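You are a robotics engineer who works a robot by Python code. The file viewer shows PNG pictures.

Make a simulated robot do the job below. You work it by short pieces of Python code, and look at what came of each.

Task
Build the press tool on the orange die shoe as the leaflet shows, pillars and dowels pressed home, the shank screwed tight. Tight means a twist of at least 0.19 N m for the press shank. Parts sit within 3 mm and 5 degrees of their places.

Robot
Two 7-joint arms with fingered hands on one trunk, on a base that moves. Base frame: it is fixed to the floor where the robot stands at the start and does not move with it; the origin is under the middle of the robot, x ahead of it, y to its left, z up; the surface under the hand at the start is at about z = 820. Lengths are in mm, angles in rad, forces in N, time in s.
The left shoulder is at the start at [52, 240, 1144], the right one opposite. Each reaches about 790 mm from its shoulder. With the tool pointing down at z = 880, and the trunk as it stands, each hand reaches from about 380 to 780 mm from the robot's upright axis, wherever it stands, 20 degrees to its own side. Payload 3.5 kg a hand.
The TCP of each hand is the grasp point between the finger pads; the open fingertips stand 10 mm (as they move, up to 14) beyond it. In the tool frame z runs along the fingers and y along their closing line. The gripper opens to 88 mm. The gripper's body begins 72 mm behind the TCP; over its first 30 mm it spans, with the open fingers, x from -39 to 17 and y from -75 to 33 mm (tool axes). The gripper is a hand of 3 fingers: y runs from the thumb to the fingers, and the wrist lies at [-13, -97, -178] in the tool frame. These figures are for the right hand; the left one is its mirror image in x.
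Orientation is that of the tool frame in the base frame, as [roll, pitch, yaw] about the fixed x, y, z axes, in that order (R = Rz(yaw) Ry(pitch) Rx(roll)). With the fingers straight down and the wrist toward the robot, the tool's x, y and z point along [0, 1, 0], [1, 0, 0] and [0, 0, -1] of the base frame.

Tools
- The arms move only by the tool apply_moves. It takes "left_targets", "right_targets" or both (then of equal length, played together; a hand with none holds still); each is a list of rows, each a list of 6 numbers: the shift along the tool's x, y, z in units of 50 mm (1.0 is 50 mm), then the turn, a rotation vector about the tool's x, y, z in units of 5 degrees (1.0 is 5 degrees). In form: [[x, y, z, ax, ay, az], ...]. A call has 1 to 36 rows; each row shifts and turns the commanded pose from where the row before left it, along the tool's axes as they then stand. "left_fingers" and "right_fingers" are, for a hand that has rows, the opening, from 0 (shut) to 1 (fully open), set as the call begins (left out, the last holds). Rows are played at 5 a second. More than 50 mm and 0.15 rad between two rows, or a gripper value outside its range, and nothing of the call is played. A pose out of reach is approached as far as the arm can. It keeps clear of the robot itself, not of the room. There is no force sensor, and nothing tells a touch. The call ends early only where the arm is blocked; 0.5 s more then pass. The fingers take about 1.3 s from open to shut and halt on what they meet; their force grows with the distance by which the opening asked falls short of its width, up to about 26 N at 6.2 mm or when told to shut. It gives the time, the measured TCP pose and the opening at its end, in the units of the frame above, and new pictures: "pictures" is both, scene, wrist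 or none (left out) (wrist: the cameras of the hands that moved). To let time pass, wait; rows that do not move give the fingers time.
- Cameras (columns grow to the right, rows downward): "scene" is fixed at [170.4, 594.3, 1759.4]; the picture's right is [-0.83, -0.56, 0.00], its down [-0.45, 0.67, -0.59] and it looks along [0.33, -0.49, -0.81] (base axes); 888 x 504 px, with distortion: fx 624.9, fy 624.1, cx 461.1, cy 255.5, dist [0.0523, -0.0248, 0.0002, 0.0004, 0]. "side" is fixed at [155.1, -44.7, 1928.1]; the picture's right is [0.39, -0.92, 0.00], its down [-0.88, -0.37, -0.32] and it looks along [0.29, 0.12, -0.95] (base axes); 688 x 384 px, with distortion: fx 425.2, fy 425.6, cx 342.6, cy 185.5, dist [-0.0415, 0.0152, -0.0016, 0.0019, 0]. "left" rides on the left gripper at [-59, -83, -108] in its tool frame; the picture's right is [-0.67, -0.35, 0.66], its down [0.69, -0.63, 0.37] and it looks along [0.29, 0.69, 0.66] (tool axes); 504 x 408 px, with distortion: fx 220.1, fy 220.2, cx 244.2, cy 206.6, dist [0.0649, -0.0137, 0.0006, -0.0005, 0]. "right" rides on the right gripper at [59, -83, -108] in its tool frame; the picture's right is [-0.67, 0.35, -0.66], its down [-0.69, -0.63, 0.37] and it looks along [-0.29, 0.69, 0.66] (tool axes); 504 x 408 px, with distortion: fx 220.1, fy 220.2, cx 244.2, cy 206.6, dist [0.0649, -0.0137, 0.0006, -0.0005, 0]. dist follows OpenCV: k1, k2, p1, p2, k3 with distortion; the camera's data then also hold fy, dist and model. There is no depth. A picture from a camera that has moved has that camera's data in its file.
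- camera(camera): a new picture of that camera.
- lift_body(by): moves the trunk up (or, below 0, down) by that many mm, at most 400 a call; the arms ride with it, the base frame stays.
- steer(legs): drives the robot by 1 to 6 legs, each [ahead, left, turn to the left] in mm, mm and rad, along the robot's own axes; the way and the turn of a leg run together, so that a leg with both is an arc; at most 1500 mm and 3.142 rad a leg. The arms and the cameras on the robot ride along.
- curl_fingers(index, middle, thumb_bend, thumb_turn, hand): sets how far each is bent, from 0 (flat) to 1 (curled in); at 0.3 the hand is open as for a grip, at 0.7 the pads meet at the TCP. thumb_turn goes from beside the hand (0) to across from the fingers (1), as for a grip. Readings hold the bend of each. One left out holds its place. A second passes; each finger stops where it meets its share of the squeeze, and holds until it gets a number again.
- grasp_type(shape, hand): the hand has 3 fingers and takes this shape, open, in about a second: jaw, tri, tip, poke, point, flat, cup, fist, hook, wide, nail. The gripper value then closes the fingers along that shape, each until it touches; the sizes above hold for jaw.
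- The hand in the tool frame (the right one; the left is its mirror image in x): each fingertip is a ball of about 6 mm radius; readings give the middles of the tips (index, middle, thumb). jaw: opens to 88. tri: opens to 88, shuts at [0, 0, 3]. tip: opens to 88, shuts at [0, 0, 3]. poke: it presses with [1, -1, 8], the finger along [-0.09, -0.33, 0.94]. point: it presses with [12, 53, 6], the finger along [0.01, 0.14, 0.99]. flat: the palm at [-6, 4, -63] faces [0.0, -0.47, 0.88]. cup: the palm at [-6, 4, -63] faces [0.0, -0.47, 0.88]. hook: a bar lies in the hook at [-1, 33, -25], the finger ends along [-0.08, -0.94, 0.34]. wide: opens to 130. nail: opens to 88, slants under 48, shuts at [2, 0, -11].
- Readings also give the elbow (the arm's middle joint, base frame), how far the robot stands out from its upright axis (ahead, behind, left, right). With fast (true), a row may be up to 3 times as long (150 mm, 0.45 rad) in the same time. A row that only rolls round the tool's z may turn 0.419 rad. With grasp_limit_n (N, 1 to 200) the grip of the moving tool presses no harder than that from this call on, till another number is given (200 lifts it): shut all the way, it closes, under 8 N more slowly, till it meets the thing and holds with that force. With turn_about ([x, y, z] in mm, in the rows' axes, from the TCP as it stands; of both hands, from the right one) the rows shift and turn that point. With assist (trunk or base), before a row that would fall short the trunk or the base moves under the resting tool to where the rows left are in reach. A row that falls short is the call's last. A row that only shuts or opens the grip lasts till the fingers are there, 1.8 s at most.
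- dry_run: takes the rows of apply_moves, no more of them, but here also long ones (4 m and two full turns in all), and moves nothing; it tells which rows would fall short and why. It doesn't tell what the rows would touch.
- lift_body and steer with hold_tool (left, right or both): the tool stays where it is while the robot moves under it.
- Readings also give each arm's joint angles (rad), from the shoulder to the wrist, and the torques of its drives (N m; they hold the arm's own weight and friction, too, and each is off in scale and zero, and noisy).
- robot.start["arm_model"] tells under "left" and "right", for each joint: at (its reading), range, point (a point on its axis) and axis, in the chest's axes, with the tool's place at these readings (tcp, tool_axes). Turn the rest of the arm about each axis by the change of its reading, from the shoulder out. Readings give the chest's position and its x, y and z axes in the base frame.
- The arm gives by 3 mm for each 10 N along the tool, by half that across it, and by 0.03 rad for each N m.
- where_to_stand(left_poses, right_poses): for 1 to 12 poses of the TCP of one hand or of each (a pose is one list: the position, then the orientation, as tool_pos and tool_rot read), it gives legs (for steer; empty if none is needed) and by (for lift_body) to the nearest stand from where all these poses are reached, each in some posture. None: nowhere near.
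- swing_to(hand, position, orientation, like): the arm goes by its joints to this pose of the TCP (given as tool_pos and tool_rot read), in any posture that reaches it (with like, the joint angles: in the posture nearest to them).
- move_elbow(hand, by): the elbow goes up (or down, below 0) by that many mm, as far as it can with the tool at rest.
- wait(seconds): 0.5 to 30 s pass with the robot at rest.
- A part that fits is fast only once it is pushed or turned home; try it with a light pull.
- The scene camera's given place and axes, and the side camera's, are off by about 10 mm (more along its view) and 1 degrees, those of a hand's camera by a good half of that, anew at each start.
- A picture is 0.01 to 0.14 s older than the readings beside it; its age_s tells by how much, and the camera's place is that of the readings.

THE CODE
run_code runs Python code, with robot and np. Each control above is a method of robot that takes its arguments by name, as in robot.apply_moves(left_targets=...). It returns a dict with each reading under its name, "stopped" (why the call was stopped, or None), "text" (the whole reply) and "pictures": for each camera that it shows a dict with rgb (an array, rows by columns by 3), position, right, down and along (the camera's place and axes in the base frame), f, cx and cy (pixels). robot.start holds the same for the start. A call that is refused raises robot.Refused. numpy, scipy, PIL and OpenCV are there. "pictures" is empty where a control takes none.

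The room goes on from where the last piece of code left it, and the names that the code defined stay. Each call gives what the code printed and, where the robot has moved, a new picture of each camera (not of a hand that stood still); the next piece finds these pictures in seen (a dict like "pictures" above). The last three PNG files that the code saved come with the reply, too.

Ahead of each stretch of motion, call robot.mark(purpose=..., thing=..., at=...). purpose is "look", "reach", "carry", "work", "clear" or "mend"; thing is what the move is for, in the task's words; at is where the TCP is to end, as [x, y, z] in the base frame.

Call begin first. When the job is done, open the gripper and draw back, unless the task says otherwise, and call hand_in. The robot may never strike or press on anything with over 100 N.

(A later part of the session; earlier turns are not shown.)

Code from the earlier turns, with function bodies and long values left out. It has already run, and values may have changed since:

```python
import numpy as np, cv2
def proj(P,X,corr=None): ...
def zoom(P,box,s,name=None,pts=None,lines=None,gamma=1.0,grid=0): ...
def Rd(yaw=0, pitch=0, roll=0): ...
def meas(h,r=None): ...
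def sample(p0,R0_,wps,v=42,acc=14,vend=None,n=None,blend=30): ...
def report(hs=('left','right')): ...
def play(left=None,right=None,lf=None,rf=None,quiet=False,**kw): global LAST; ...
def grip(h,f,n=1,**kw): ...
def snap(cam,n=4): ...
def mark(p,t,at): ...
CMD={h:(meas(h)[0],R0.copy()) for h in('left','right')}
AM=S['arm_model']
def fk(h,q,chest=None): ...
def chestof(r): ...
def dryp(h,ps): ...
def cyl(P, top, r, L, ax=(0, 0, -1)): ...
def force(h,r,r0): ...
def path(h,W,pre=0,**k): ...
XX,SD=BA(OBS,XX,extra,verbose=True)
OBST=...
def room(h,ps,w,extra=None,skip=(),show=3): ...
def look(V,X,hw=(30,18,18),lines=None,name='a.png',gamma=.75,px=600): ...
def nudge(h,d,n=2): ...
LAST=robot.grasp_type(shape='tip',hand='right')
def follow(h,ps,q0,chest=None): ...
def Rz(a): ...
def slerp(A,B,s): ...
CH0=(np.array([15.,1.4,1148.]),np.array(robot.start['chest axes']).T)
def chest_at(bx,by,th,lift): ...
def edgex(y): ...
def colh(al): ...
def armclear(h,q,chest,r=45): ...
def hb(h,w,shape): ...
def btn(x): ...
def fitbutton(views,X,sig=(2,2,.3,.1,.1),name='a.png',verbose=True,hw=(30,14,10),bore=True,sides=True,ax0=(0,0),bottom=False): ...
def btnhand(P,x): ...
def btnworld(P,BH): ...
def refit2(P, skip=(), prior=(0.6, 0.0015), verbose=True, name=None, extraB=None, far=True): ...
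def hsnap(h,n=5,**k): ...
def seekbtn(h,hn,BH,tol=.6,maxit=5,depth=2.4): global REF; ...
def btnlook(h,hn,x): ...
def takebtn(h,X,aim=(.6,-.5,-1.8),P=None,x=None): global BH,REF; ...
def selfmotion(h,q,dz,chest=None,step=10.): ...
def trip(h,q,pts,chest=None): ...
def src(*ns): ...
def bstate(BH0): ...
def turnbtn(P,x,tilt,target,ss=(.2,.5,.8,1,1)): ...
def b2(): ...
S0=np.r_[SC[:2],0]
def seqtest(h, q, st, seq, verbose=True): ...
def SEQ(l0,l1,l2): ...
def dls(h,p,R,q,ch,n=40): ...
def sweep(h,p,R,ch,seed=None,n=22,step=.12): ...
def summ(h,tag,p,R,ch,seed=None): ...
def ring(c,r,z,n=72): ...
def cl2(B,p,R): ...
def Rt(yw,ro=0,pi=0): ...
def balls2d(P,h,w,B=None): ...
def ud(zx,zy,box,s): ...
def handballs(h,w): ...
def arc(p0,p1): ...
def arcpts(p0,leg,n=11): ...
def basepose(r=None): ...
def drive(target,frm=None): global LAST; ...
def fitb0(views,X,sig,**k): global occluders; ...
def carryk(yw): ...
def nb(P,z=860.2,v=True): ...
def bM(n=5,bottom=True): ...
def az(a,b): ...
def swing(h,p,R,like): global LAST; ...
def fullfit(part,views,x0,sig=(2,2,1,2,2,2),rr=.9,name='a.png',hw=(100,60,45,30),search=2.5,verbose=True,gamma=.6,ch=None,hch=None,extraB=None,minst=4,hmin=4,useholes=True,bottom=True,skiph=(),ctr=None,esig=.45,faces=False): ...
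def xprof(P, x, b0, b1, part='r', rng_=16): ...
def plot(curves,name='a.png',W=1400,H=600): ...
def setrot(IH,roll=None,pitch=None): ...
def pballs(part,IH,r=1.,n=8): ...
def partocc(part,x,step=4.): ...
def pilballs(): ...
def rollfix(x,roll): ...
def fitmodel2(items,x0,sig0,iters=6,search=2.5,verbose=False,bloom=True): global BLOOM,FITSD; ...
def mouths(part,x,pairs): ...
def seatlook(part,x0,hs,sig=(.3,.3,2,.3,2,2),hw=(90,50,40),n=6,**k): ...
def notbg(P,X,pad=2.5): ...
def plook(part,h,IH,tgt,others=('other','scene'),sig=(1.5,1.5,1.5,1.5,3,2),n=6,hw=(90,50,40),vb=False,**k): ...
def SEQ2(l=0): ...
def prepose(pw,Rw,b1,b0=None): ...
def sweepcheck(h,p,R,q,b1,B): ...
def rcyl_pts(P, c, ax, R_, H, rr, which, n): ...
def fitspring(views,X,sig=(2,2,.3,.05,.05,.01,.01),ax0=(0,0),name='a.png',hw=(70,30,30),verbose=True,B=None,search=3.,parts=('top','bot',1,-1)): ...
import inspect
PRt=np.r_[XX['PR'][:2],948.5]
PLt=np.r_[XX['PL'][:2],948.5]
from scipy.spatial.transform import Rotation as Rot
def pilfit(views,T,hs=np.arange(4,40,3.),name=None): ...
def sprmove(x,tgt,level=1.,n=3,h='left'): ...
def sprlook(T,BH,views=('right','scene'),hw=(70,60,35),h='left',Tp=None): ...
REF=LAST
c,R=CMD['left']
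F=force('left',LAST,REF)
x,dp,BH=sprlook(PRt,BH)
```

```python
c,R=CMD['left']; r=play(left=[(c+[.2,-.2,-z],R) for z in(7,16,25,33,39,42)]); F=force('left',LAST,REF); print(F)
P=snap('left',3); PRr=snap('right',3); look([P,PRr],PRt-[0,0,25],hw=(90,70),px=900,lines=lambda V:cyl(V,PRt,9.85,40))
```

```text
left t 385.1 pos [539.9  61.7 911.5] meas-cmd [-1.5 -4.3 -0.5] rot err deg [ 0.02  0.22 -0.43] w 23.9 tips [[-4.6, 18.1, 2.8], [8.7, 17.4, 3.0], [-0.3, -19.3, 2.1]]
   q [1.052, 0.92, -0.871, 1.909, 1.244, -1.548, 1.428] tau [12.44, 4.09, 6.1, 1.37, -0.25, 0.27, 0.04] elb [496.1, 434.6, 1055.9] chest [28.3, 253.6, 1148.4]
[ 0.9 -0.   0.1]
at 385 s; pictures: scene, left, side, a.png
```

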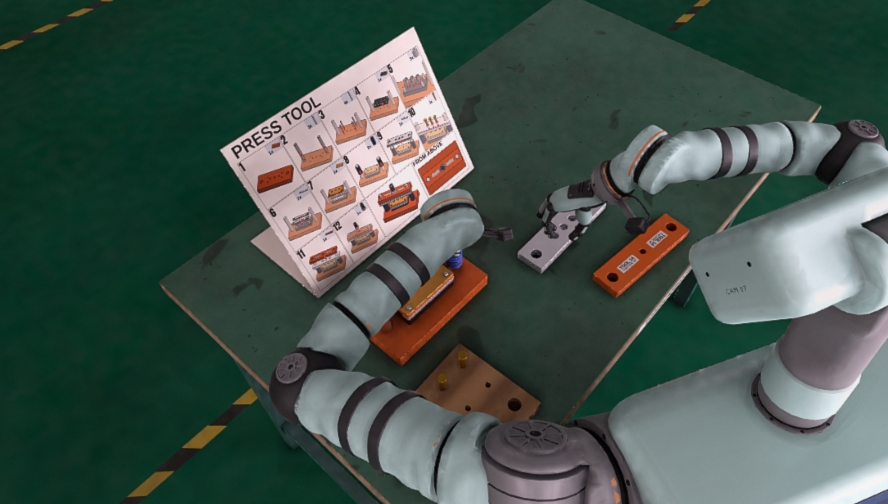

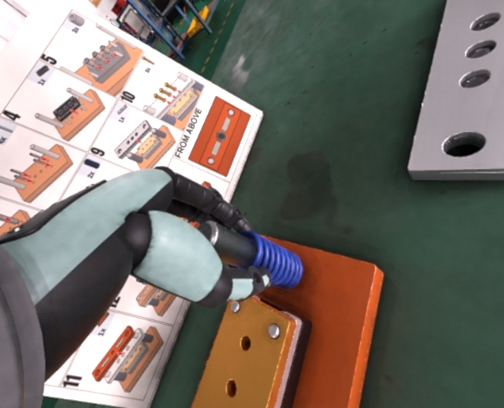

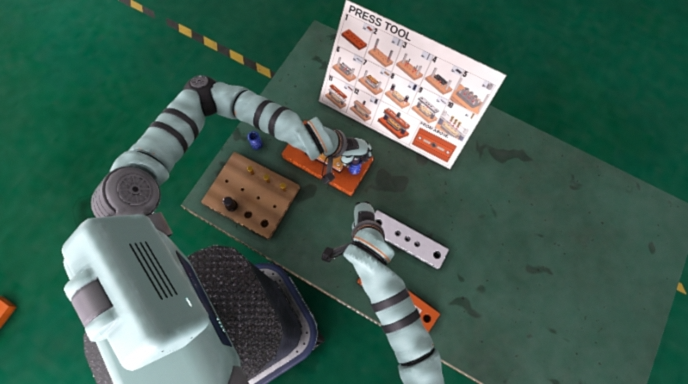

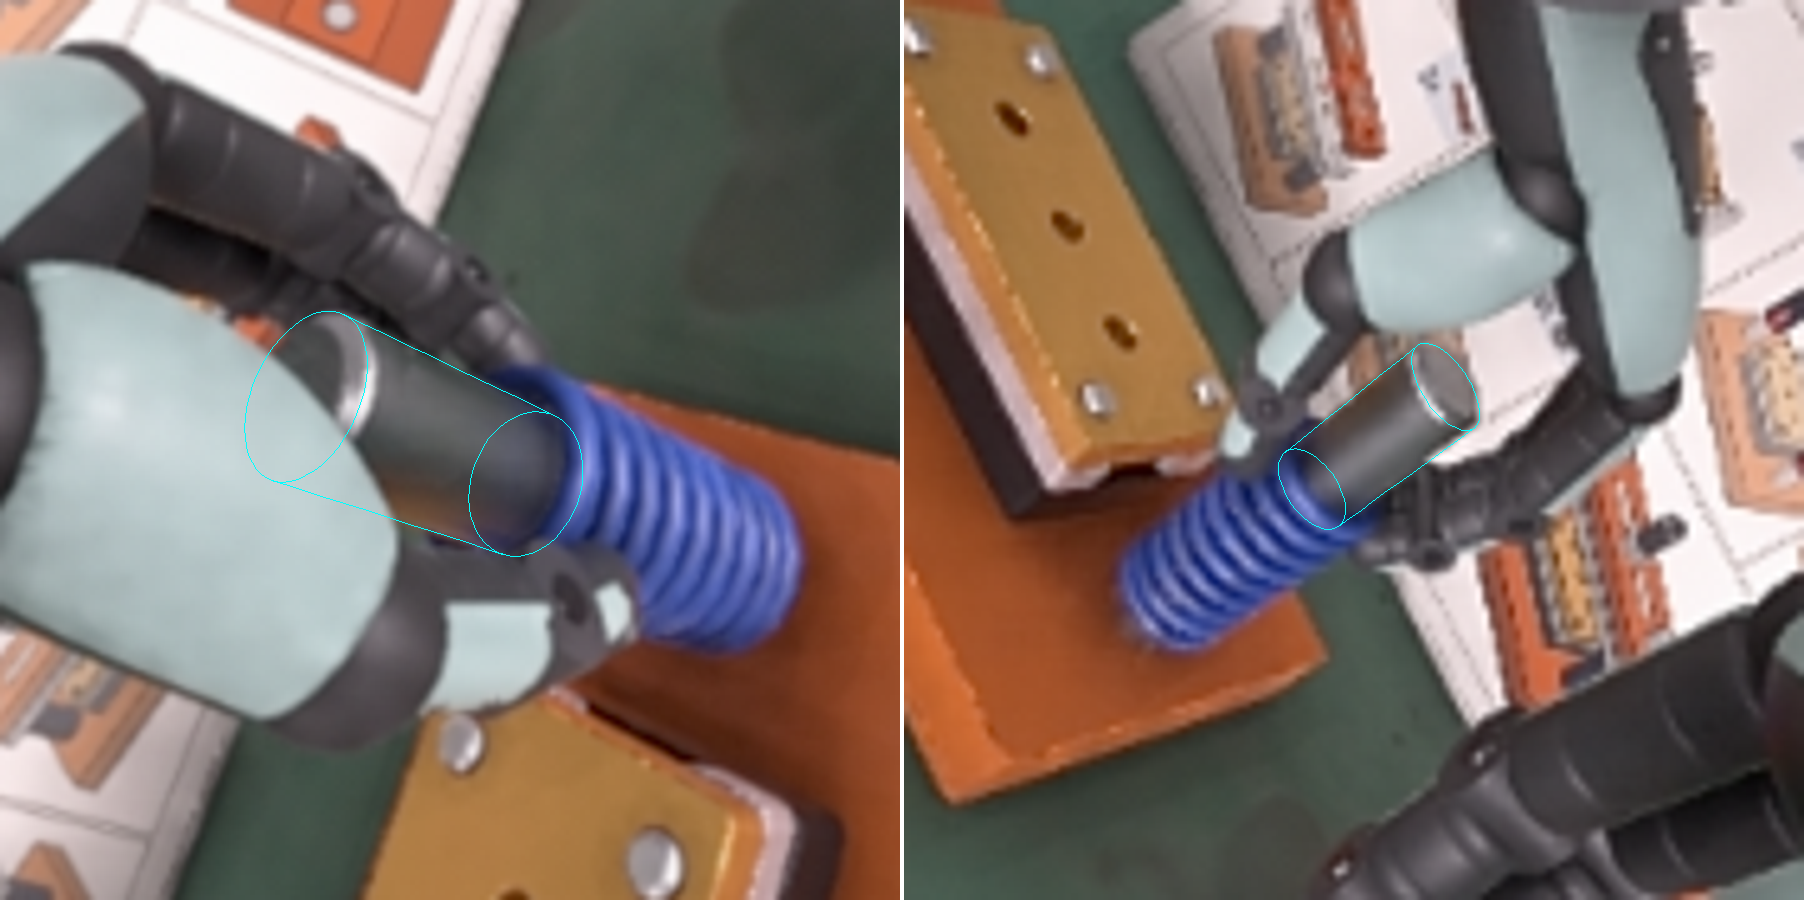

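```python
c,R=CMD['left']; r=play(left=[(c+[0,0,-z],R) for z in(3,6)]); F=force('left',LAST,REF); print(F)
mark('clear','spring',meas('left')[0])
r=grip('left',.52,1)
P=snap('left',3); PRr=snap('right',4); 
x=fitspring([P,PRr],np.r_[PRt[:2],905],sig=(1,1,3.,2,2,.01,.01),hw=(70,60))
```

```text
left t 385.9 pos [539.1  62.1 908. ] meas-cmd [-2.3 -3.9  2. ] rot err deg [ 0.02  0.22 -0.43] w 23.9 tips [[-4.6, 18.1, 2.8], [8.7, 17.4, 3.0], [-0.3, -19.3, 2.1]]
   q [1.044, 0.916, -0.873, 1.906, 1.23, -1.539, 1.422] tau [12.51, 4.39, 6.09, 1.2, -0.23, 0.31, 0.04] elb [497.3, 429.1, 1056.8] chest [28.3, 253.6, 1148.4]
[0.8 0.1 0.2]
left t 387.2 pos [538.9  62.1 908.3] meas-cmd [-2.5 -3.9  2.3] rot err deg [ 0.02  0.22 -0.43] w 43.4 tips [[-5.2, 28.9, 3.1], [8.5, 27.9, 4.4], [-0.5, -28.5, 2.9]]
   q [1.044, 0.916, -0.873, 1.906, 1.232, -1.539, 1.422] tau [12.25, 4.6, 5.91, 1.21, -0.19, 0.19, 0.03] elb [497.3, 429.1, 1056.8] chest [28.2, 253.6, 1148.4]
spring [539.62  63.42 905.52   0.6    0.6   15.05  60.2 ] sd [0.4  0.14 0.37 0.7  0.33 0.01 0.01] [('le', 57), ('ri', 77)] [ 0.06 -0.13]
at 387 s; pictures: scene, left, side, a.png
```

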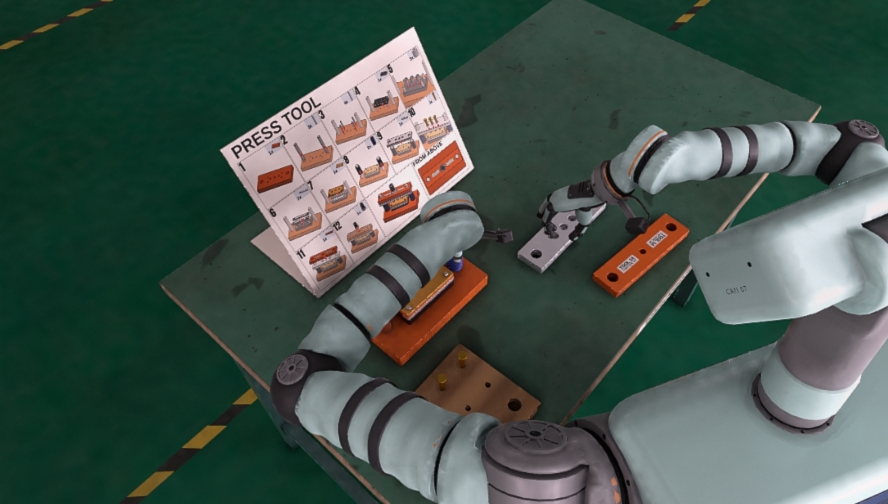

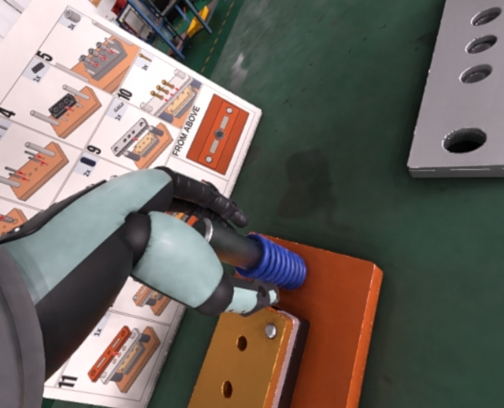

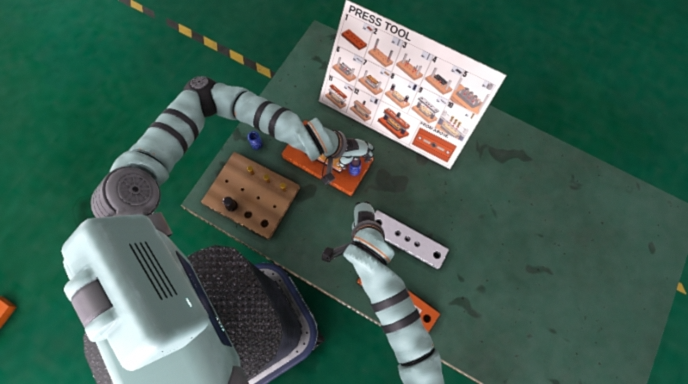

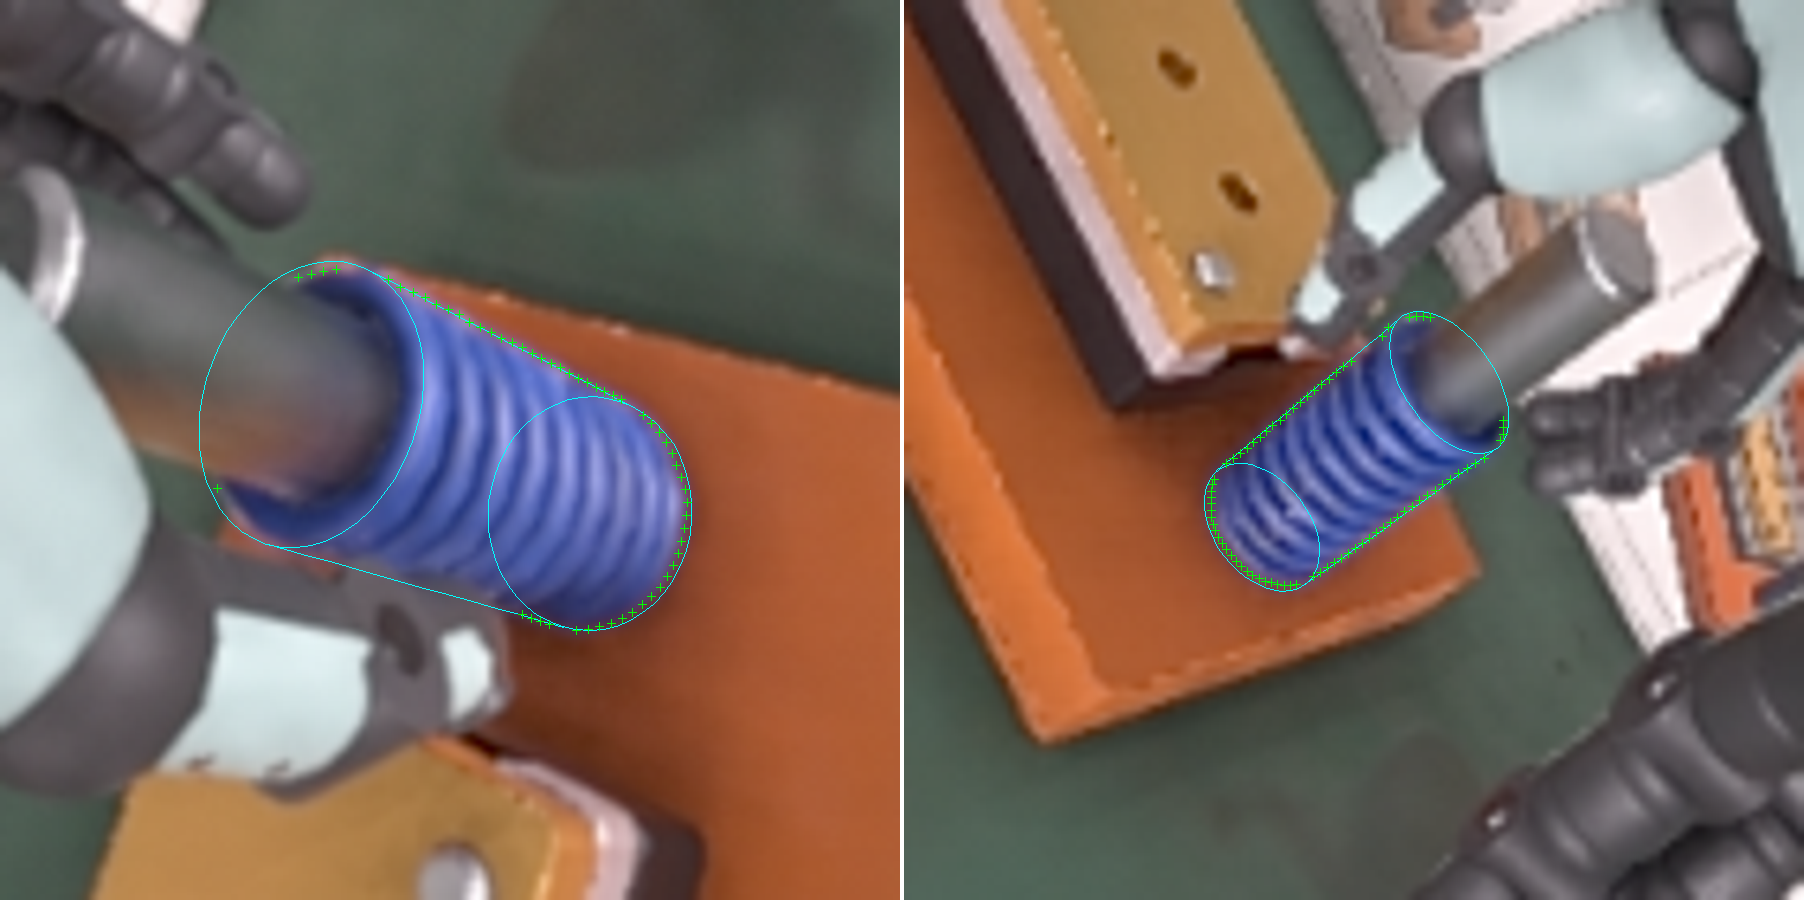

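```python
OBST['spR']=(*PRt[:2],905.5,15.3)
SA=np.array([515.1,346.3,880.]); ch=chestof(LAST); q0=np.array(LAST['left_joint angles']); rg=np.array(AM['left']['range'])
for yw,y2 in((-50,-50),(-60,-60),(-70,-60),(-80,-70),(-90,-70)):
    c,R=CMD['left']; Rn=Rd(yw); tg=SA+[1,4,14]
    ps=path('left',[(c+[0,0,72],R,22),((535,215,1000),slerp(R,Rn,.6),60),(tg+[0,-6,55],Rn,35),(tg,Rn)],v=42); ps2=ps+[(tg-[0,0,18],Rn)]
    Qs=follow('left',ps2,q0,ch); ps3=sample(tg-[0,0,18],Rn,[(tg+[0,0,100],Rn,40),(PLt+[0,0,70],Rd(y2),0),(PLt-[0,0,40],Rd(y2))]); Q3=follow('left',ps3,Qs[-1],ch)
    print(yw,len(ps),dryp('left',ps2)[:150],Qs[-1].round(2),np.minimum(Qs-rg[:,0],rg[:,1]-Qs).min(0).round(2),armclear('left',Qs[-1],ch)); print('    ',Q3[-1].round(2),np.minimum(Q3-rg[:,0],rg[:,1]-Q3).min(0).round(2)); room('left',ps,44,skip=('pilR','spR'))
```

```text
-50 13 every row is in reach [ 0.39  1.97 -0.88  2.37  0.68 -0.45  1.32] [1.48 0.38 1.69 0.1  1.31 1.21 1.54] (np.float64(148.403257603322), 'spA', array([ 392.39477258,  634.86362913, 1245.16234982]))
     [-0.66  3.13 -0.09  2.07  2.02  0.58  0.43] [ 0.49 -0.56  1.7   0.09  0.84  2.29  1.7 ]
room [('spA', 8.7), ('DNR', 23.8), ('pilL', 25.0)]
-60 13 every row is in reach [ 0.34  1.98 -0.84  2.31  0.93 -0.29  0.86] [1.39 0.35 1.7  0.16 1.26 1.21 1.54] (np.float64(148.6076043827016), 'spA', array([ 391.78559878,  634.22252595, 1247.46964481]))
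     [-0.92  2.39  0.58  2.    1.13 -0.25  1.06] [0.23 0.16 1.74 0.15 0.82 2.24 1.94]
room [('spA', 8.4), ('DNR', 23.8), ('pilL', 24.2)]
-70 13 every row is in reach [ 0.19  1.98 -0.68  2.24  1.63 -0.22  0.01] [1.34 0.42 1.7  0.21 0.8  1.21 1.54] (np.float64(148.76861398689354), 'spA', array([ 393.40263928,  632.77888306, 1246.81010288]))
     [-0.68  2.82  0.08  2.02  1.91  0.33  0.3 ] [ 0.47 -0.26  1.73  0.21  0.43  2.4   2.52]
room [('spA', 8.1), ('DNR', 23.8), ('pilL', 23.9)]
-80 13 every row is in reach [ 0.26  1.95 -0.73  2.18  2.22 -0.32 -0.67] [1.29 0.44 1.7  0.28 0.39 1.21 1.54] (np.float64(148.8814229663126), 'spA', array([ 395.63923651,  634.68271858, 1238.67584096]))
     [-0.85  2.46  0.45  1.95  2.38 -0.08 -0.37] [0.3  0.11 1.79 0.28 0.13 2.34 2.11]
room [('spA', 7.9), ('DNR', 23.8), ('pilL', 24.2)]
-90 13 every row is in reach [-0.68  2.02  0.19  2.05  2.74 -0.42 -1.22] [ 0.47  0.33  1.7   0.34 -0.14  1.21  1.54] (np.float64(148.94262798639724), 'spA', array([ 405.03156946,  616.12822465, 1250.47619377]))
     [-0.82  2.5   0.39  1.95  3.1  -0.06 -1.07] [ 0.34  0.01  2.05  0.36 -0.33  2.24  1.68]
room [('spA', 7.8), ('DNR', 23.8), ('pilL', 25.0)]
at 387 s; pictures: scene, side
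```

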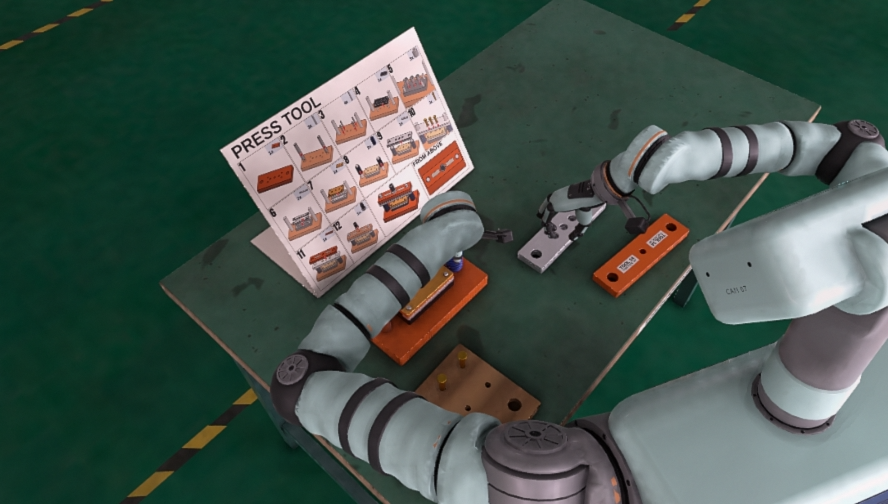

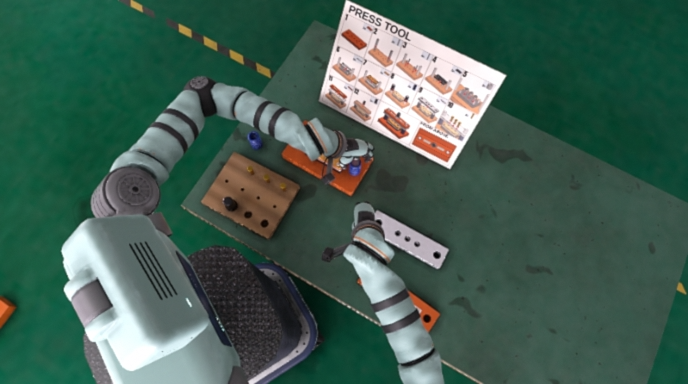

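```python
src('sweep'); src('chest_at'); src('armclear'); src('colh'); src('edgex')
import time
qL=np.array(LAST['left_joint angles']); qR=np.array(LAST['right_joint angles'])
HM=(XX['hL']+XX['hR'])/2
t0=time.time()
for st in((4,20,0),(-30,20,0),(-30,60,0),(-20,80,-8),(-30,0,8)):
  for lf in(0,80):
    ch=chest_at(*st,lf); print(st,lf,'col',round((edgex(st[1])-st[0])*.991-colh(st[2]+7.7)))
    print('   R',[summ('right',*a,ch,qR)[0] for a in(('hold',np.r_[HM[:2],831],Rd(-7.6)),('top',np.r_[XX['tM'][:2],831],Rd(-14)),('place',np.r_[S0[:2],917],Rd(-8)),('placeH',np.r_[S0[:2],965],Rd(-8)))])
print(time.time()-t0)
```

```text
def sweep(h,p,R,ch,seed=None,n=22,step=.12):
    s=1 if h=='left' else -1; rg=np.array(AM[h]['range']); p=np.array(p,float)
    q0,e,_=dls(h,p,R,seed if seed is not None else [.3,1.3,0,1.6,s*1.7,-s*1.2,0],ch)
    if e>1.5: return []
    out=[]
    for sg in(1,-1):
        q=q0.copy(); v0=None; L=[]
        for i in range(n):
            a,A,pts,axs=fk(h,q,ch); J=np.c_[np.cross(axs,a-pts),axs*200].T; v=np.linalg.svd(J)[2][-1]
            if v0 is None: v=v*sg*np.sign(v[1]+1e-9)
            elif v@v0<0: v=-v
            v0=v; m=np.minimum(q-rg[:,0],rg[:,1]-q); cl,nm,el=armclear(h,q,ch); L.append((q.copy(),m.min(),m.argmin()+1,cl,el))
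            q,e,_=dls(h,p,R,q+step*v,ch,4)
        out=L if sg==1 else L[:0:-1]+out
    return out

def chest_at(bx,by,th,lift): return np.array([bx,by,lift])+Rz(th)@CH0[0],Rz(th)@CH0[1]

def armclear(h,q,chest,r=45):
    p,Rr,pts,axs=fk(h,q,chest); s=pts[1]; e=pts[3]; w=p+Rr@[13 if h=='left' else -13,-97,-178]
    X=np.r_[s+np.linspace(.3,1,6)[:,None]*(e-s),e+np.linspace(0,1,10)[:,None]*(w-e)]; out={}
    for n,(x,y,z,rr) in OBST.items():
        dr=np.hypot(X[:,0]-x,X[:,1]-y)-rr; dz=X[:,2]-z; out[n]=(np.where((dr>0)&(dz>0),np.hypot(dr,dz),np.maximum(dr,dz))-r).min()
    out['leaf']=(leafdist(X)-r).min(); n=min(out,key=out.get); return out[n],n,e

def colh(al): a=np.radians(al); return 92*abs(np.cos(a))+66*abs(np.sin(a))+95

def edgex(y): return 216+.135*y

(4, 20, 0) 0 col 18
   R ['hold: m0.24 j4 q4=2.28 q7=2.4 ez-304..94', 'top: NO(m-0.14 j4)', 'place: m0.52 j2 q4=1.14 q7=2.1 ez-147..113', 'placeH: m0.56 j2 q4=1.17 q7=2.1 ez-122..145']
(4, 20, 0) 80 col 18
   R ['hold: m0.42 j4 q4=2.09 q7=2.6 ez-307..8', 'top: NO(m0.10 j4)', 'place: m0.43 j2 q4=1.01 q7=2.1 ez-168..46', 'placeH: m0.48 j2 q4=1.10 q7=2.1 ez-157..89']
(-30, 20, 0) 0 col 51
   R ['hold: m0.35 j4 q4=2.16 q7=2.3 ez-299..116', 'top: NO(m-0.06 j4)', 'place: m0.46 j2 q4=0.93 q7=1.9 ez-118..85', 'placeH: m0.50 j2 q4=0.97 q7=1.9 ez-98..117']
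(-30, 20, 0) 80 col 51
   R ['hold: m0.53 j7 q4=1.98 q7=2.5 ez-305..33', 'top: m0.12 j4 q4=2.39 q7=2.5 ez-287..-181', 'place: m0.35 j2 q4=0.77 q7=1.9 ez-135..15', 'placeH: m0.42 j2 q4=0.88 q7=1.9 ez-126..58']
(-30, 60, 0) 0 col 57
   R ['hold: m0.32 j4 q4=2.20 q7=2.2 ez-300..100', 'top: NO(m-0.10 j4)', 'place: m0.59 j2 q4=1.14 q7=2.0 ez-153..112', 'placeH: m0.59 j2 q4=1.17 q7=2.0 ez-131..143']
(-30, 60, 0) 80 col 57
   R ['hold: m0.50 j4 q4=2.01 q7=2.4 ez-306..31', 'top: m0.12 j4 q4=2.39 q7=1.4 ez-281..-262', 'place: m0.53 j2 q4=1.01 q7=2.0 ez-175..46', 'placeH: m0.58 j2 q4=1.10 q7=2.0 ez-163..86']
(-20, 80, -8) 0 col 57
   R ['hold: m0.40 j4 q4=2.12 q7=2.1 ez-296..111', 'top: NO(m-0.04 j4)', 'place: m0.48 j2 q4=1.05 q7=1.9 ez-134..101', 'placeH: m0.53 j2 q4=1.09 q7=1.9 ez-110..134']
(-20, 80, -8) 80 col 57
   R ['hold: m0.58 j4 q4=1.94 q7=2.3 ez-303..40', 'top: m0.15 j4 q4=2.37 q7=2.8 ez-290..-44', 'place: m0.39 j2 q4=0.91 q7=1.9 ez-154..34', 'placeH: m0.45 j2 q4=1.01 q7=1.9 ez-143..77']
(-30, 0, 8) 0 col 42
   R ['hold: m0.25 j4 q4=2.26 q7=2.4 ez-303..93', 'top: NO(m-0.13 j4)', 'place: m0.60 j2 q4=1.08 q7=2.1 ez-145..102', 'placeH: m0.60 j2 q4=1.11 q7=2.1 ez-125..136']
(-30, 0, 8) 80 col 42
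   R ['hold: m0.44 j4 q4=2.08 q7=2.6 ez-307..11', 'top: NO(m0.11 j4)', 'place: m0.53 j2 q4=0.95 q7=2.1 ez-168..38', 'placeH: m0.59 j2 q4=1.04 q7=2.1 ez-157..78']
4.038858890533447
at 387 s; pictures: none, as the robot has not moved
```

```python
def shoulder(h,ch): return fk(h,qL if h=='left' else qR,ch)[2][1]
def wr(h,p,R): return np.array(p,float)+R@[13 if h=='left' else -13,-97,-178]
# map distance -> q4
ch=chest_at(0,0,0,0); tab=[]
for q4 in np.arange(.3,2.6,.2):
    q=qR.copy(); q[3]=q4; p,R,pts,_=fk('right',q,ch); tab.append((np.linalg.norm(wr('right',p,R)-pts[1]),q4))
tab=np.array(tab)[::-1]; print(tab.round(2).T, AM['right']['range'])
TK={'right':{'hold':(np.r_[HM[:2],831],Rd(-7.6)),'holdup':(np.r_[HM[:2],880],Rd(-7.6)),'top':(np.r_[XX['tM'][:2],831],Rd(-14)),'topup':(np.r_[XX['tM'][:2]+[10,0],860],Rd(-14)),'pl':(np.r_[S0[:2],917],Rd(-8)),'plH':(np.r_[S0[:2],965],Rd(-8))}}
best=[]
for bx in range(-90,20,15):
  for by in range(-20,161,30):
    for th in range(-25,16,5):
      col=(edgex(by)-bx)*.991-colh(th+7.7)
      if col<20: continue
      for lf in(0,40,80,120,160):
        ch=chest_at(bx,by,th,lf); s=shoulder('right',ch); q4=[np.interp(np.linalg.norm(wr('right',*v)-s),*tab.T) for v in TK['right'].values()]
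        best.append((min(2.51-max(q4),(min(q4)-.45)*.6),bx,by,th,lf,round(col),np.round(q4,2)))
best.sort(key=lambda a:-a[0])
for b in best[:14]: print(round(b[0],2),b[1:])
for lf in (0,40,80,120): print([b for b in best if b[4]==lf][0])
```

```text
[[240.51 292.95 342.5  388.65 430.93 468.91 502.22 530.51 553.51 570.99 582.76 588.72]
 [  2.5    2.3    2.1    1.9    1.7    1.5    1.3    1.1    0.9    0.7    0.5    0.3 ]] [[-1.15192, 2.96706], [-0.40143, 2.56563], [-2.56563, 2.56563], [0.03491, 2.51327], [-2.86234, 2.86234], [-2.86234, 2.86234], [-3.00197, 3.00197]]
0.38 (-90, 160, 10, 160, 122, array([1.68, 1.84, 2.05, 2.13, 1.13, 1.26]))
0.37 (-75, 160, 5, 160, 111, array([1.67, 1.83, 2.05, 2.13, 1.07, 1.2 ]))
0.36 (-30, 160, -5, 160, 75, array([1.69, 1.85, 2.07, 2.15, 1.05, 1.19]))
0.36 (-90, 160, 15, 160, 119, array([1.73, 1.89, 2.07, 2.15, 1.27, 1.39]))
0.35 (-45, 160, 0, 160, 85, array([1.71, 1.87, 2.07, 2.16, 1.11, 1.24]))
0.35 (-75, 160, 10, 160, 107, array([1.73, 1.89, 2.07, 2.16, 1.21, 1.34]))
0.35 (15, 160, -15, 160, 26, array([1.7 , 1.86, 2.08, 2.16, 1.05, 1.18]))
0.35 (-60, 160, 5, 160, 96, array([1.72, 1.88, 2.08, 2.16, 1.16, 1.29]))
0.35 (-90, 130, 10, 160, 118, array([1.7 , 1.86, 2.07, 2.16, 1.03, 1.17]))
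0.34 (0, 160, -10, 160, 46, array([1.72, 1.88, 2.09, 2.17, 1.1 , 1.23]))
0.33 (-60, 160, 0, 160, 100, array([1.65, 1.81, 2.04, 2.13, 1.01, 1.15]))
0.33 (-75, 160, 15, 160, 104, array([1.78, 1.94, 2.09, 2.18, 1.34, 1.46]))
0.33 (-15, 160, -5, 160, 60, array([1.74, 1.9 , 2.09, 2.18, 1.15, 1.28]))
0.33 (-45, 130, 0, 160, 81, array([1.72, 1.88, 2.09, 2.18, 1.  , 1.14]))
(np.float64(0.15765610701489496), -90, 160, -10, 0, 135, array([1.79, 1.86, 2.33, 2.35, 0.76, 0.79]))
(np.float64(0.19831290667127321), -15, 160, -25, 40, 48, array([1.76, 1.85, 2.28, 2.31, 0.8 , 0.87]))
(np.float64(0.24071273365559318), 0, 160, -25, 80, 33, array([1.73, 1.84, 2.21, 2.26, 0.85, 0.95]))
(np.float64(0.2964204522240048), -60, 160, -5, 120, 105, array([1.71, 1.85, 2.15, 2.21, 0.97, 1.09]))
at 387 s; pictures: none, as the robot has not moved
```

```python
TK['left']={'spA':(np.r_[SA[:2],876],Rd(-25)),'spAup':(np.r_[SA[:2],960],Rd(-25)),'PLh':(np.r_[PLt[:2],1015],Rd(-25)),'PLl':(np.r_[PLt[:2],908],Rd(-25)),'pu3':(np.r_[XX['pu3'][:2],870],Rd(-35)),'pu3up':(np.r_[XX['pu3'][:2],930],Rd(-35)),'ppl':(np.array([548,119,925.]),Rd(-35)),'sh':(np.r_[XX['sh'][:2],875],Rd(-45)),'shup':(np.r_[XX['sh'][:2],910],Rd(-45))}
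best=[]
for lf in(0,40,80,120,160):
  for th in range(-25,16,5):
    ch=chest_at(0,0,th,lf); s0={h:shoulder(h,ch) for h in TK}
    for bx in range(-120,20,15):
      for by in range(-20,221,20):
        col=(edgex(by)-bx)*.991-colh(th+7.7)
        if col<20: continue
        q4=[np.interp(np.linalg.norm(wr(h,*v)-s0[h]-[bx,by,0]),*tab.T) for h in TK for v in TK[h].values()]
        best.append((min(2.51-max(q4),(min(q4)-.45)*.6),bx,by,th,lf,round(col),np.round(q4,2)))
best.sort(key=lambda a:-a[0])
for lf in (0,40,80,120,160):
    for b in [b for b in best if b[4]==lf][:4]: print(round(b[0],2),b[1:])
```

```text
0.21 (-105, 220, -5, 0, 158, array([1.76, 1.83, 2.27, 2.29, 1.04, 1.07, 1.55, 1.6 , 1.15, 1.13, 1.88, 1.93, 0.84, 2.26, 2.3 ]))
0.2 (-120, 200, -5, 0, 170, array([1.72, 1.79, 2.25, 2.27, 0.85, 0.89, 1.48, 1.53, 1.08, 1.06, 1.83, 1.88, 0.79, 2.21, 2.25]))
0.19 (-120, 180, -5, 0, 167, array([1.74, 1.81, 2.28, 2.3 , 0.77, 0.81, 1.48, 1.54, 1.12, 1.11, 1.84, 1.89, 0.88, 2.22, 2.26]))
0.19 (-105, 200, -5, 0, 155, array([1.78, 1.85, 2.3 , 2.32, 0.98, 1.01, 1.56, 1.61, 1.19, 1.17, 1.9 , 1.95, 0.93, 2.27, 2.31]))
0.25 (-105, 200, -5, 40, 155, array([1.71, 1.8 , 2.21, 2.25, 0.93, 0.99, 1.5 , 1.59, 1.2 , 1.13, 1.84, 1.92, 0.88, 2.21, 2.26]))
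0.24 (-105, 180, -5, 40, 152, array([1.73, 1.82, 2.24, 2.27, 0.86, 0.93, 1.51, 1.6 , 1.24, 1.16, 1.85, 1.93, 0.96, 2.21, 2.27]))
0.2 (-90, 220, -5, 40, 143, array([1.75, 1.84, 2.23, 2.26, 1.11, 1.16, 1.57, 1.66, 1.26, 1.18, 1.89, 1.97, 0.92, 2.25, 2.31]))
0.2 (-105, 220, -5, 40, 158, array([1.68, 1.78, 2.18, 2.22, 0.99, 1.05, 1.49, 1.58, 1.16, 1.08, 1.82, 1.9 , 0.78, 2.2 , 2.25]))
0.26 (-90, 200, -5, 80, 140, array([1.68, 1.79, 2.15, 2.2 , 0.97, 1.07, 1.51, 1.64, 1.29, 1.16, 1.83, 1.93, 0.93, 2.18, 2.25]))
0.25 (-90, 180, -5, 80, 137, array([1.7 , 1.81, 2.17, 2.23, 0.91, 1.  , 1.51, 1.64, 1.33, 1.19, 1.84, 1.94, 1.01, 2.19, 2.26]))
0.23 (-90, 220, -5, 80, 143, array([1.65, 1.77, 2.12, 2.17, 1.03, 1.12, 1.5 , 1.63, 1.25, 1.12, 1.81, 1.92, 0.84, 2.17, 2.24]))
0.23 (-90, 160, -5, 80, 135, array([1.71, 1.82, 2.19, 2.25, 0.83, 0.93, 1.51, 1.64, 1.35, 1.23, 1.84, 1.95, 1.08, 2.19, 2.26]))
0.29 (-75, 200, -5, 120, 125, array([1.62, 1.76, 2.07, 2.13, 0.99, 1.11, 1.49, 1.66, 1.35, 1.16, 1.79, 1.93, 0.95, 2.13, 2.22]))
0.28 (-75, 180, -5, 120, 122, array([1.64, 1.78, 2.09, 2.16, 0.92, 1.05, 1.49, 1.67, 1.38, 1.2 , 1.8 , 1.94, 1.03, 2.14, 2.22]))
0.28 (-75, 160, 0, 120, 115, array([1.73, 1.87, 2.15, 2.22, 1.03, 1.14, 1.39, 1.56, 1.28, 1.09, 1.72, 1.86, 0.92, 2.07, 2.16]))
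0.27 (-45, 220, 0, 120, 93, array([1.78, 1.92, 2.14, 2.21, 1.37, 1.46, 1.52, 1.69, 1.35, 1.17, 1.81, 1.95, 0.91, 2.15, 2.24]))
0.34 (-45, 160, 0, 160, 85, array([1.71, 1.87, 2.07, 2.16, 1.11, 1.24, 1.43, 1.64, 1.41, 1.17, 1.73, 1.89, 1.02, 2.05, 2.15]))
0.34 (-45, 140, 0, 160, 82, array([1.72, 1.88, 2.09, 2.17, 1.04, 1.18, 1.42, 1.64, 1.44, 1.2 , 1.73, 1.9 , 1.09, 2.05, 2.15]))
0.32 (-30, 200, 0, 160, 76, array([1.72, 1.88, 2.05, 2.14, 1.31, 1.42, 1.49, 1.7 , 1.43, 1.19, 1.77, 1.93, 0.98, 2.09, 2.19]))
0.31 (-30, 180, 0, 160, 73, array([1.74, 1.9 , 2.08, 2.16, 1.25, 1.38, 1.5 , 1.71, 1.46, 1.23, 1.78, 1.94, 1.06, 2.09, 2.2 ]))
at 387 s; pictures: none, as the robot has not moved
```

```python
for st,lf in(((-75,190,-5),110),((-60,180,-3),130),((-90,200,-5),80)):
    ch=chest_at(*st,lf); print(st,lf)
    for h in TK:
        for k,v in TK[h].items(): print('   ',h,summ(h,k,*v,ch,qL if h=='left' else qR)[0])
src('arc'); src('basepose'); print(CH0, basepose())
```

```text
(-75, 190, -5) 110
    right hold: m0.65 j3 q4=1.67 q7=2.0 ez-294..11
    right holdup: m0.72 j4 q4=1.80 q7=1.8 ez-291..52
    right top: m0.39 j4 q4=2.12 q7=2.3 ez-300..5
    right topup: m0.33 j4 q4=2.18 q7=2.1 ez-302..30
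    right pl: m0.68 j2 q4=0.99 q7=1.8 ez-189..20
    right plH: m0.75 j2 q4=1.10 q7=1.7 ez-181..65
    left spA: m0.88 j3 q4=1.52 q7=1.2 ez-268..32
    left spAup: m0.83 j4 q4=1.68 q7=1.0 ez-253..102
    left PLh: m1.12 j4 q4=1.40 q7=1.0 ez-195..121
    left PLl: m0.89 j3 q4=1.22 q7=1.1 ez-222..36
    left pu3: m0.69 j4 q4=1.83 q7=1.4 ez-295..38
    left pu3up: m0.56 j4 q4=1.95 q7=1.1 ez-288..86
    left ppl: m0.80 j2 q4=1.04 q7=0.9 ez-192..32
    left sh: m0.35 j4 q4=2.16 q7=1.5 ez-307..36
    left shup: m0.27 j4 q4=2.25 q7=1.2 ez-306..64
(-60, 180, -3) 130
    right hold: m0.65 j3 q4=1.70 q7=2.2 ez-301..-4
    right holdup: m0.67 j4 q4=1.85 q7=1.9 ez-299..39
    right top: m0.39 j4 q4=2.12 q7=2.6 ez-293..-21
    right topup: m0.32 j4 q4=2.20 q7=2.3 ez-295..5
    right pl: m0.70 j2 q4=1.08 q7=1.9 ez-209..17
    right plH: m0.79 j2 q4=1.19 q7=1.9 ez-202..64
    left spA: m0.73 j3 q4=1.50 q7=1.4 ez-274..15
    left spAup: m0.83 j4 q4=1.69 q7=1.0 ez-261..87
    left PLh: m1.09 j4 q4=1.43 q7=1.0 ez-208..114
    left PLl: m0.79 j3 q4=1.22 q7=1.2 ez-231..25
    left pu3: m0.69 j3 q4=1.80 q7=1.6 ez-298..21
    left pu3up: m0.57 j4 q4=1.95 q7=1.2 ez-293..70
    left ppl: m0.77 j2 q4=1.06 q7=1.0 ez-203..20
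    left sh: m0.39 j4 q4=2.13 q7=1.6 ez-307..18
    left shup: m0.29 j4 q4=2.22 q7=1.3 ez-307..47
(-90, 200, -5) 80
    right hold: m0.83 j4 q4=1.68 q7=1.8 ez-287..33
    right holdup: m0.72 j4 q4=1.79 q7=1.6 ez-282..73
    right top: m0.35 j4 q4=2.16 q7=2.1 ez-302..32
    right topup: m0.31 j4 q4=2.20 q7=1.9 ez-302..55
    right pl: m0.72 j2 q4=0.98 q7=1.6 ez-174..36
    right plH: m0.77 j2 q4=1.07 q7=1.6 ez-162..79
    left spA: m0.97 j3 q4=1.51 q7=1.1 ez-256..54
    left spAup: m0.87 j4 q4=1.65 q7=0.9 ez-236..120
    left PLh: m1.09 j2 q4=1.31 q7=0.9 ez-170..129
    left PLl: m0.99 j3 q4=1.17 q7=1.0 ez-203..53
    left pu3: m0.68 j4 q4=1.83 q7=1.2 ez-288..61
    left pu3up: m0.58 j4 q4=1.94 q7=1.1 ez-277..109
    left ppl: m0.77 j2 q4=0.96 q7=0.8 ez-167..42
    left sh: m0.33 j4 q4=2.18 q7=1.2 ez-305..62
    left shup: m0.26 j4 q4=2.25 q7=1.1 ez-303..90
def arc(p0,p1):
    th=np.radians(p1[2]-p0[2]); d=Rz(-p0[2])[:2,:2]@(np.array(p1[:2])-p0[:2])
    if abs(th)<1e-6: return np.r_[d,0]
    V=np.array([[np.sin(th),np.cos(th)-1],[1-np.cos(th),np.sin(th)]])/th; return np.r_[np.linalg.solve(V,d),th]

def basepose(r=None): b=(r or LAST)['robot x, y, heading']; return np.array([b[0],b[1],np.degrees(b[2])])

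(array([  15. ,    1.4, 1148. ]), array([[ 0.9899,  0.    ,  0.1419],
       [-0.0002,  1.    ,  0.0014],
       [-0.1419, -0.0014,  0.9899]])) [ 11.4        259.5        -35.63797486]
at 387 s; pictures: none, as the robot has not moved
```

```python
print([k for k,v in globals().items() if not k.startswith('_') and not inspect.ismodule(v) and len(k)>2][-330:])
print(robot.start['text'][:1500] if 'text' in robot.start else robot.start.keys())
D=snap('side',4); S=snap('scene',4)
b=basepose(); 
def rect(b,a0,a1,w,z): return np.array([np.r_[b[:2],z]+Rz(b[2])@[u,v,0] for u,v in((a0,-w),(a1,-w),(a1,w),(a0,w),(a0,-w))])
zoom(D,(60,150,400,384),4,name='a.png',lines=[proj(D,rect(b,-234,330,230,200))],gamma=.6)
```

```text
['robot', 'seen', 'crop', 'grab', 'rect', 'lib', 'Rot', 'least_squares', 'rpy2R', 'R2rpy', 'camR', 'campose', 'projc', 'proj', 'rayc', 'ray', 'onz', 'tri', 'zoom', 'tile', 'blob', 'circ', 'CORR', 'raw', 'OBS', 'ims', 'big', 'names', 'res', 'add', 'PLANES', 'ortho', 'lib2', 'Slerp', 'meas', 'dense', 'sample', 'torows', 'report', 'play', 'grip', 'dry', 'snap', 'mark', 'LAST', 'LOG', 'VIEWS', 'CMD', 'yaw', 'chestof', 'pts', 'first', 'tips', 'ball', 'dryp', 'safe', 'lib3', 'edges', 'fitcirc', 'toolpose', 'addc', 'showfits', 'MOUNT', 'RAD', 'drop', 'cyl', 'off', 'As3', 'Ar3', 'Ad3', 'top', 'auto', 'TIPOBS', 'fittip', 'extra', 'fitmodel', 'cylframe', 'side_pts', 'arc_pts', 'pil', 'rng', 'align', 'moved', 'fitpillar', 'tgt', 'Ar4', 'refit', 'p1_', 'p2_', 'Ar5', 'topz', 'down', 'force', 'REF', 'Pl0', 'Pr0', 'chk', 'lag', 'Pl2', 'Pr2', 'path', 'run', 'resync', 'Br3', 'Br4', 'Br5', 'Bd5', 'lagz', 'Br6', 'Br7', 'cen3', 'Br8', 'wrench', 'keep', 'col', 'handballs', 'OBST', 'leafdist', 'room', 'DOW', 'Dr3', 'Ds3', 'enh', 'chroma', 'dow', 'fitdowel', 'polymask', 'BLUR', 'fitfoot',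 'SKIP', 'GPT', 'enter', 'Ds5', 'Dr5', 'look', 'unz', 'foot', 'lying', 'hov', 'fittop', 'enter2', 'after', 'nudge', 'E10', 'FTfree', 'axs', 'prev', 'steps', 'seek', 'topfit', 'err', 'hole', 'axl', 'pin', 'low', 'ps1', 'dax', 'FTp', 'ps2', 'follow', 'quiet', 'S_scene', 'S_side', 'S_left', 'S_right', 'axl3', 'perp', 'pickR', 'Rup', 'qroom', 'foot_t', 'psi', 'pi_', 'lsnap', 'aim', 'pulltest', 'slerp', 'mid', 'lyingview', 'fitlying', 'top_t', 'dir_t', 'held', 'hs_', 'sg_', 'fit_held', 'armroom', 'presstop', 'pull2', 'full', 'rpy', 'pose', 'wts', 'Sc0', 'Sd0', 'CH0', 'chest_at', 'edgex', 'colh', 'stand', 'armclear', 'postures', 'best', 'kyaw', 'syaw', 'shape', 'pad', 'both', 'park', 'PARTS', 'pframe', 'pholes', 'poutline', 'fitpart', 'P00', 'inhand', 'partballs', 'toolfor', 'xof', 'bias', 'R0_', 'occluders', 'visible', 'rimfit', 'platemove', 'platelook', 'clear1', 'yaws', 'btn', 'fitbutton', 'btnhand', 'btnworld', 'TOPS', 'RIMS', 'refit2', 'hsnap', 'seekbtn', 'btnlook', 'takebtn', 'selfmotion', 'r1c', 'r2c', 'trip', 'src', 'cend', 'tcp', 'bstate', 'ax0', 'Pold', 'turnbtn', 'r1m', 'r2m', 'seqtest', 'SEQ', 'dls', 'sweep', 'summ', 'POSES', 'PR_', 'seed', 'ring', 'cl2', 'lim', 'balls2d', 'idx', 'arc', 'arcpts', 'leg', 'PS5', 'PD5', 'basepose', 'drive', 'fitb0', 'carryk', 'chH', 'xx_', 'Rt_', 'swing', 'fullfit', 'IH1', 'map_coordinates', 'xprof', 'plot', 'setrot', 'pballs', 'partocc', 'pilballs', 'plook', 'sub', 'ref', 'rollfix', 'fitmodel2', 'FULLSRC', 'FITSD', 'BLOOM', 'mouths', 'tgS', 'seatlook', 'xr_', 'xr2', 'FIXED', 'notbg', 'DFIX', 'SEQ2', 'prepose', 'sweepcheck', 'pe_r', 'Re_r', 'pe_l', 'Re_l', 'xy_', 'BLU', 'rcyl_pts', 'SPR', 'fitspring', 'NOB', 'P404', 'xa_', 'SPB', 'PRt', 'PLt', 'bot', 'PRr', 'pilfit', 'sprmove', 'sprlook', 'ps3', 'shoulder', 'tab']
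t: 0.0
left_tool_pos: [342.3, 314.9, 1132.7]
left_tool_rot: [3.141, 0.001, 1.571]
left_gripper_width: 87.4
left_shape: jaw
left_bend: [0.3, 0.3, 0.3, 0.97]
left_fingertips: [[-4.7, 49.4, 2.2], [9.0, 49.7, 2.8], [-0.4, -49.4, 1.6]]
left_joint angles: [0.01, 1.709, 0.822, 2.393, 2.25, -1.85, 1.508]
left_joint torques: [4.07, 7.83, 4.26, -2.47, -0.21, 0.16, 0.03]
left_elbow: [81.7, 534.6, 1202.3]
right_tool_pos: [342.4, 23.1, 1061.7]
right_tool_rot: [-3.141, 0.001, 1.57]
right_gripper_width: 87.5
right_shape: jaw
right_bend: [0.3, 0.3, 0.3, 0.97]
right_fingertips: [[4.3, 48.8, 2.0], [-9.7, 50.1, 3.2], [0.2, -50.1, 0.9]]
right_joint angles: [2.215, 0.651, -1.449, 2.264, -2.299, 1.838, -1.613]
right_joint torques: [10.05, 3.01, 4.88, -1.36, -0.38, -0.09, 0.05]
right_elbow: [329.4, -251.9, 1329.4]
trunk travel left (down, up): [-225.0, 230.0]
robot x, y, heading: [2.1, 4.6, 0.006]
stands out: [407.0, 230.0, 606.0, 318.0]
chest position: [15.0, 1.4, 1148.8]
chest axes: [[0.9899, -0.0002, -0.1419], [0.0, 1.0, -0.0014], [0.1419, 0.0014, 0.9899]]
at 387 s; pictures: a.png
```

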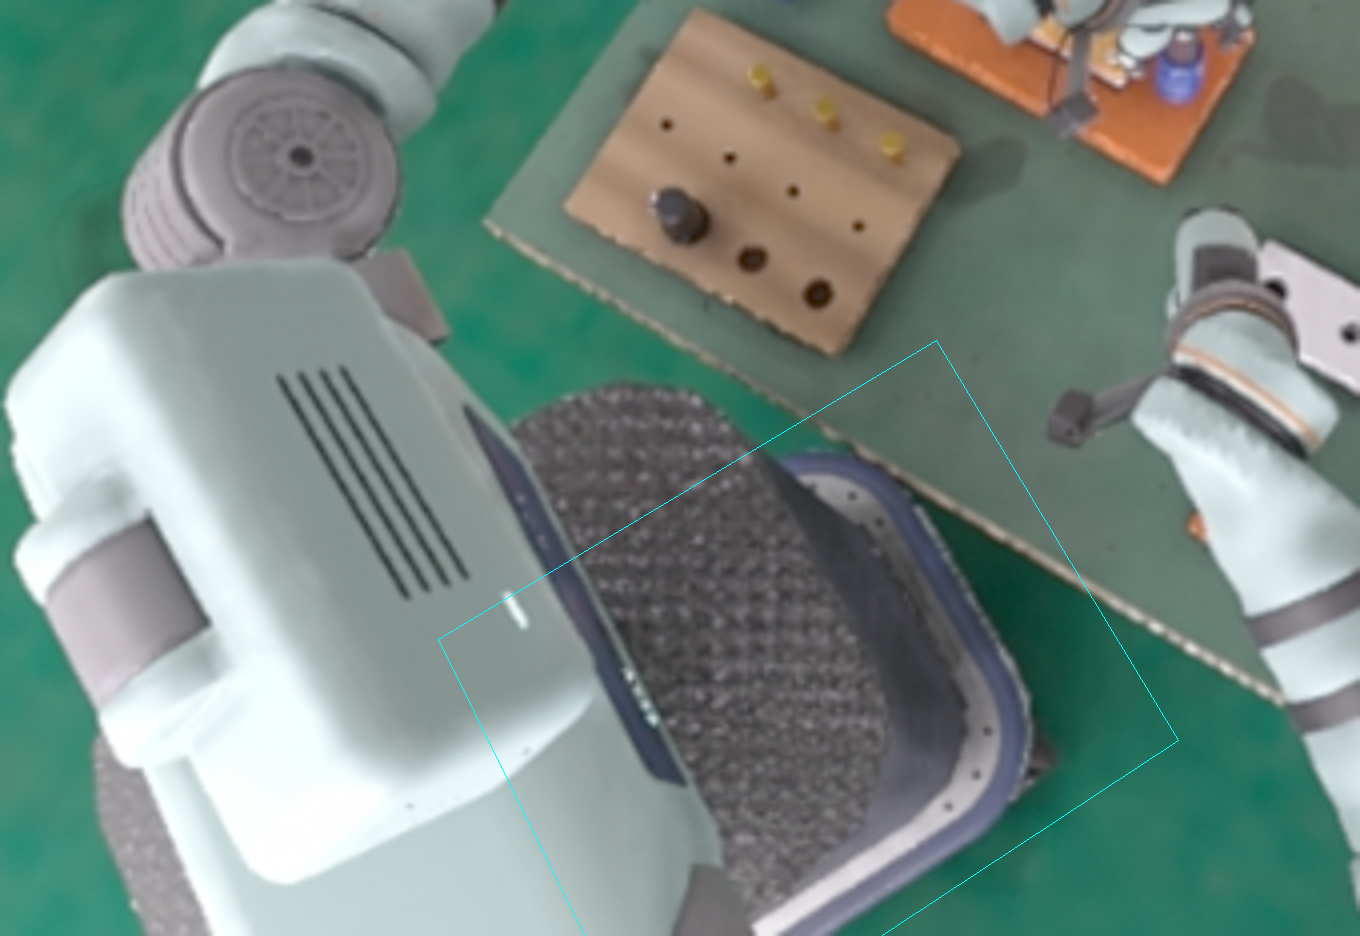

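```python
def lift(by):
    global LAST
    m0={h:meas(h) for h in('left','right')}; r=robot.lift_body(by=float(by)); LAST=r; print(r['stopped'],r['t'],r['chest position'],r['chest axes'])
    for h in('left','right'):
        t,Q=meas(h); dR=Q@m0[h][1].T; c,R=CMD[h]; print(h,'moved',(t-m0[h][0]).round(1),np.degrees(Rot.from_matrix(dR).as_rotvec()).round(2)); CMD[h]=(c+[0,0,(t-m0[h][0])[2]],R)
    report(); return r
mark('clear','spring',meas('left')[0]+[0,0,110])
r=lift(110); DFIX={}
HS=(-75,190,-5)
for h in('left','right'):
    p,R=meas(h); sweepcheck(h,p,R,np.array(LAST[h+'_joint angles']),HS,handballs(h,44))
print(arcpts(basepose(),arc(basepose(),HS))[::3])
```

```text
None 389.1 [2.6, 268.6, 1263.7] [[0.8111, -0.5834, -0.041], [0.5839, 0.8118, -0.0002], [0.0334, -0.0238, 0.9992]]
left moved [  1.    1.8 106.6] [-0.28 -0.04  0.12]
right moved [  0.7  -1.2 110.6] [ 0.44  0.14 -0.06]
left t 389.1 pos [ 539.9   63.9 1014.9] meas-cmd [-1.5 -2.1  2.3] rot err deg [-0.26  0.18 -0.31] w 43.7 tips [[-5.2, 28.9, 3.1], [8.5, 27.9, 4.4], [-0.5, -28.5, 2.9]]
   q [0.958, 0.815, -0.866, 1.752, 1.197, -1.48, 1.302] tau [13.4, 4.83, 6.12, 1.8, -0.1, 0.17, 0.07] elb [469.9, 433.8, 1164.3] chest [2.6, 268.6, 1263.7]
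right t 389.1 pos [ 380.5  -10.5 1084.4] meas-cmd [0.2 1.6 2.2] rot err deg [ 0.55  0.15 -0.16] w 19.1 tips [[5.0, 15.4, 3.6], [-10.0, 16.2, 3.6], [-0.4, -17.3, 3.5]]
   q [1.367, 0.806, -1.19, 1.892, 1.548, -1.182, 0.827] tau [13.61, 3.22, 6.89, 1.33, -0.11, 0.12, 0.08] elb [57.4, -219.5, 1259.0] chest [2.6, 268.6, 1263.7]
left hand, arm, column room [58. 56. 30.]
right hand, arm, column room [167. 195.  30.]
[[ 11.29709862 259.45523699 -35.60733688]
 [-18.33369218 243.62330899 -26.42513582]
 [-45.0584182  223.26593374 -17.24293475]
 [-68.19217199 198.90483476  -8.06073369]]
at 389 s; pictures: scene, right, left, side
```

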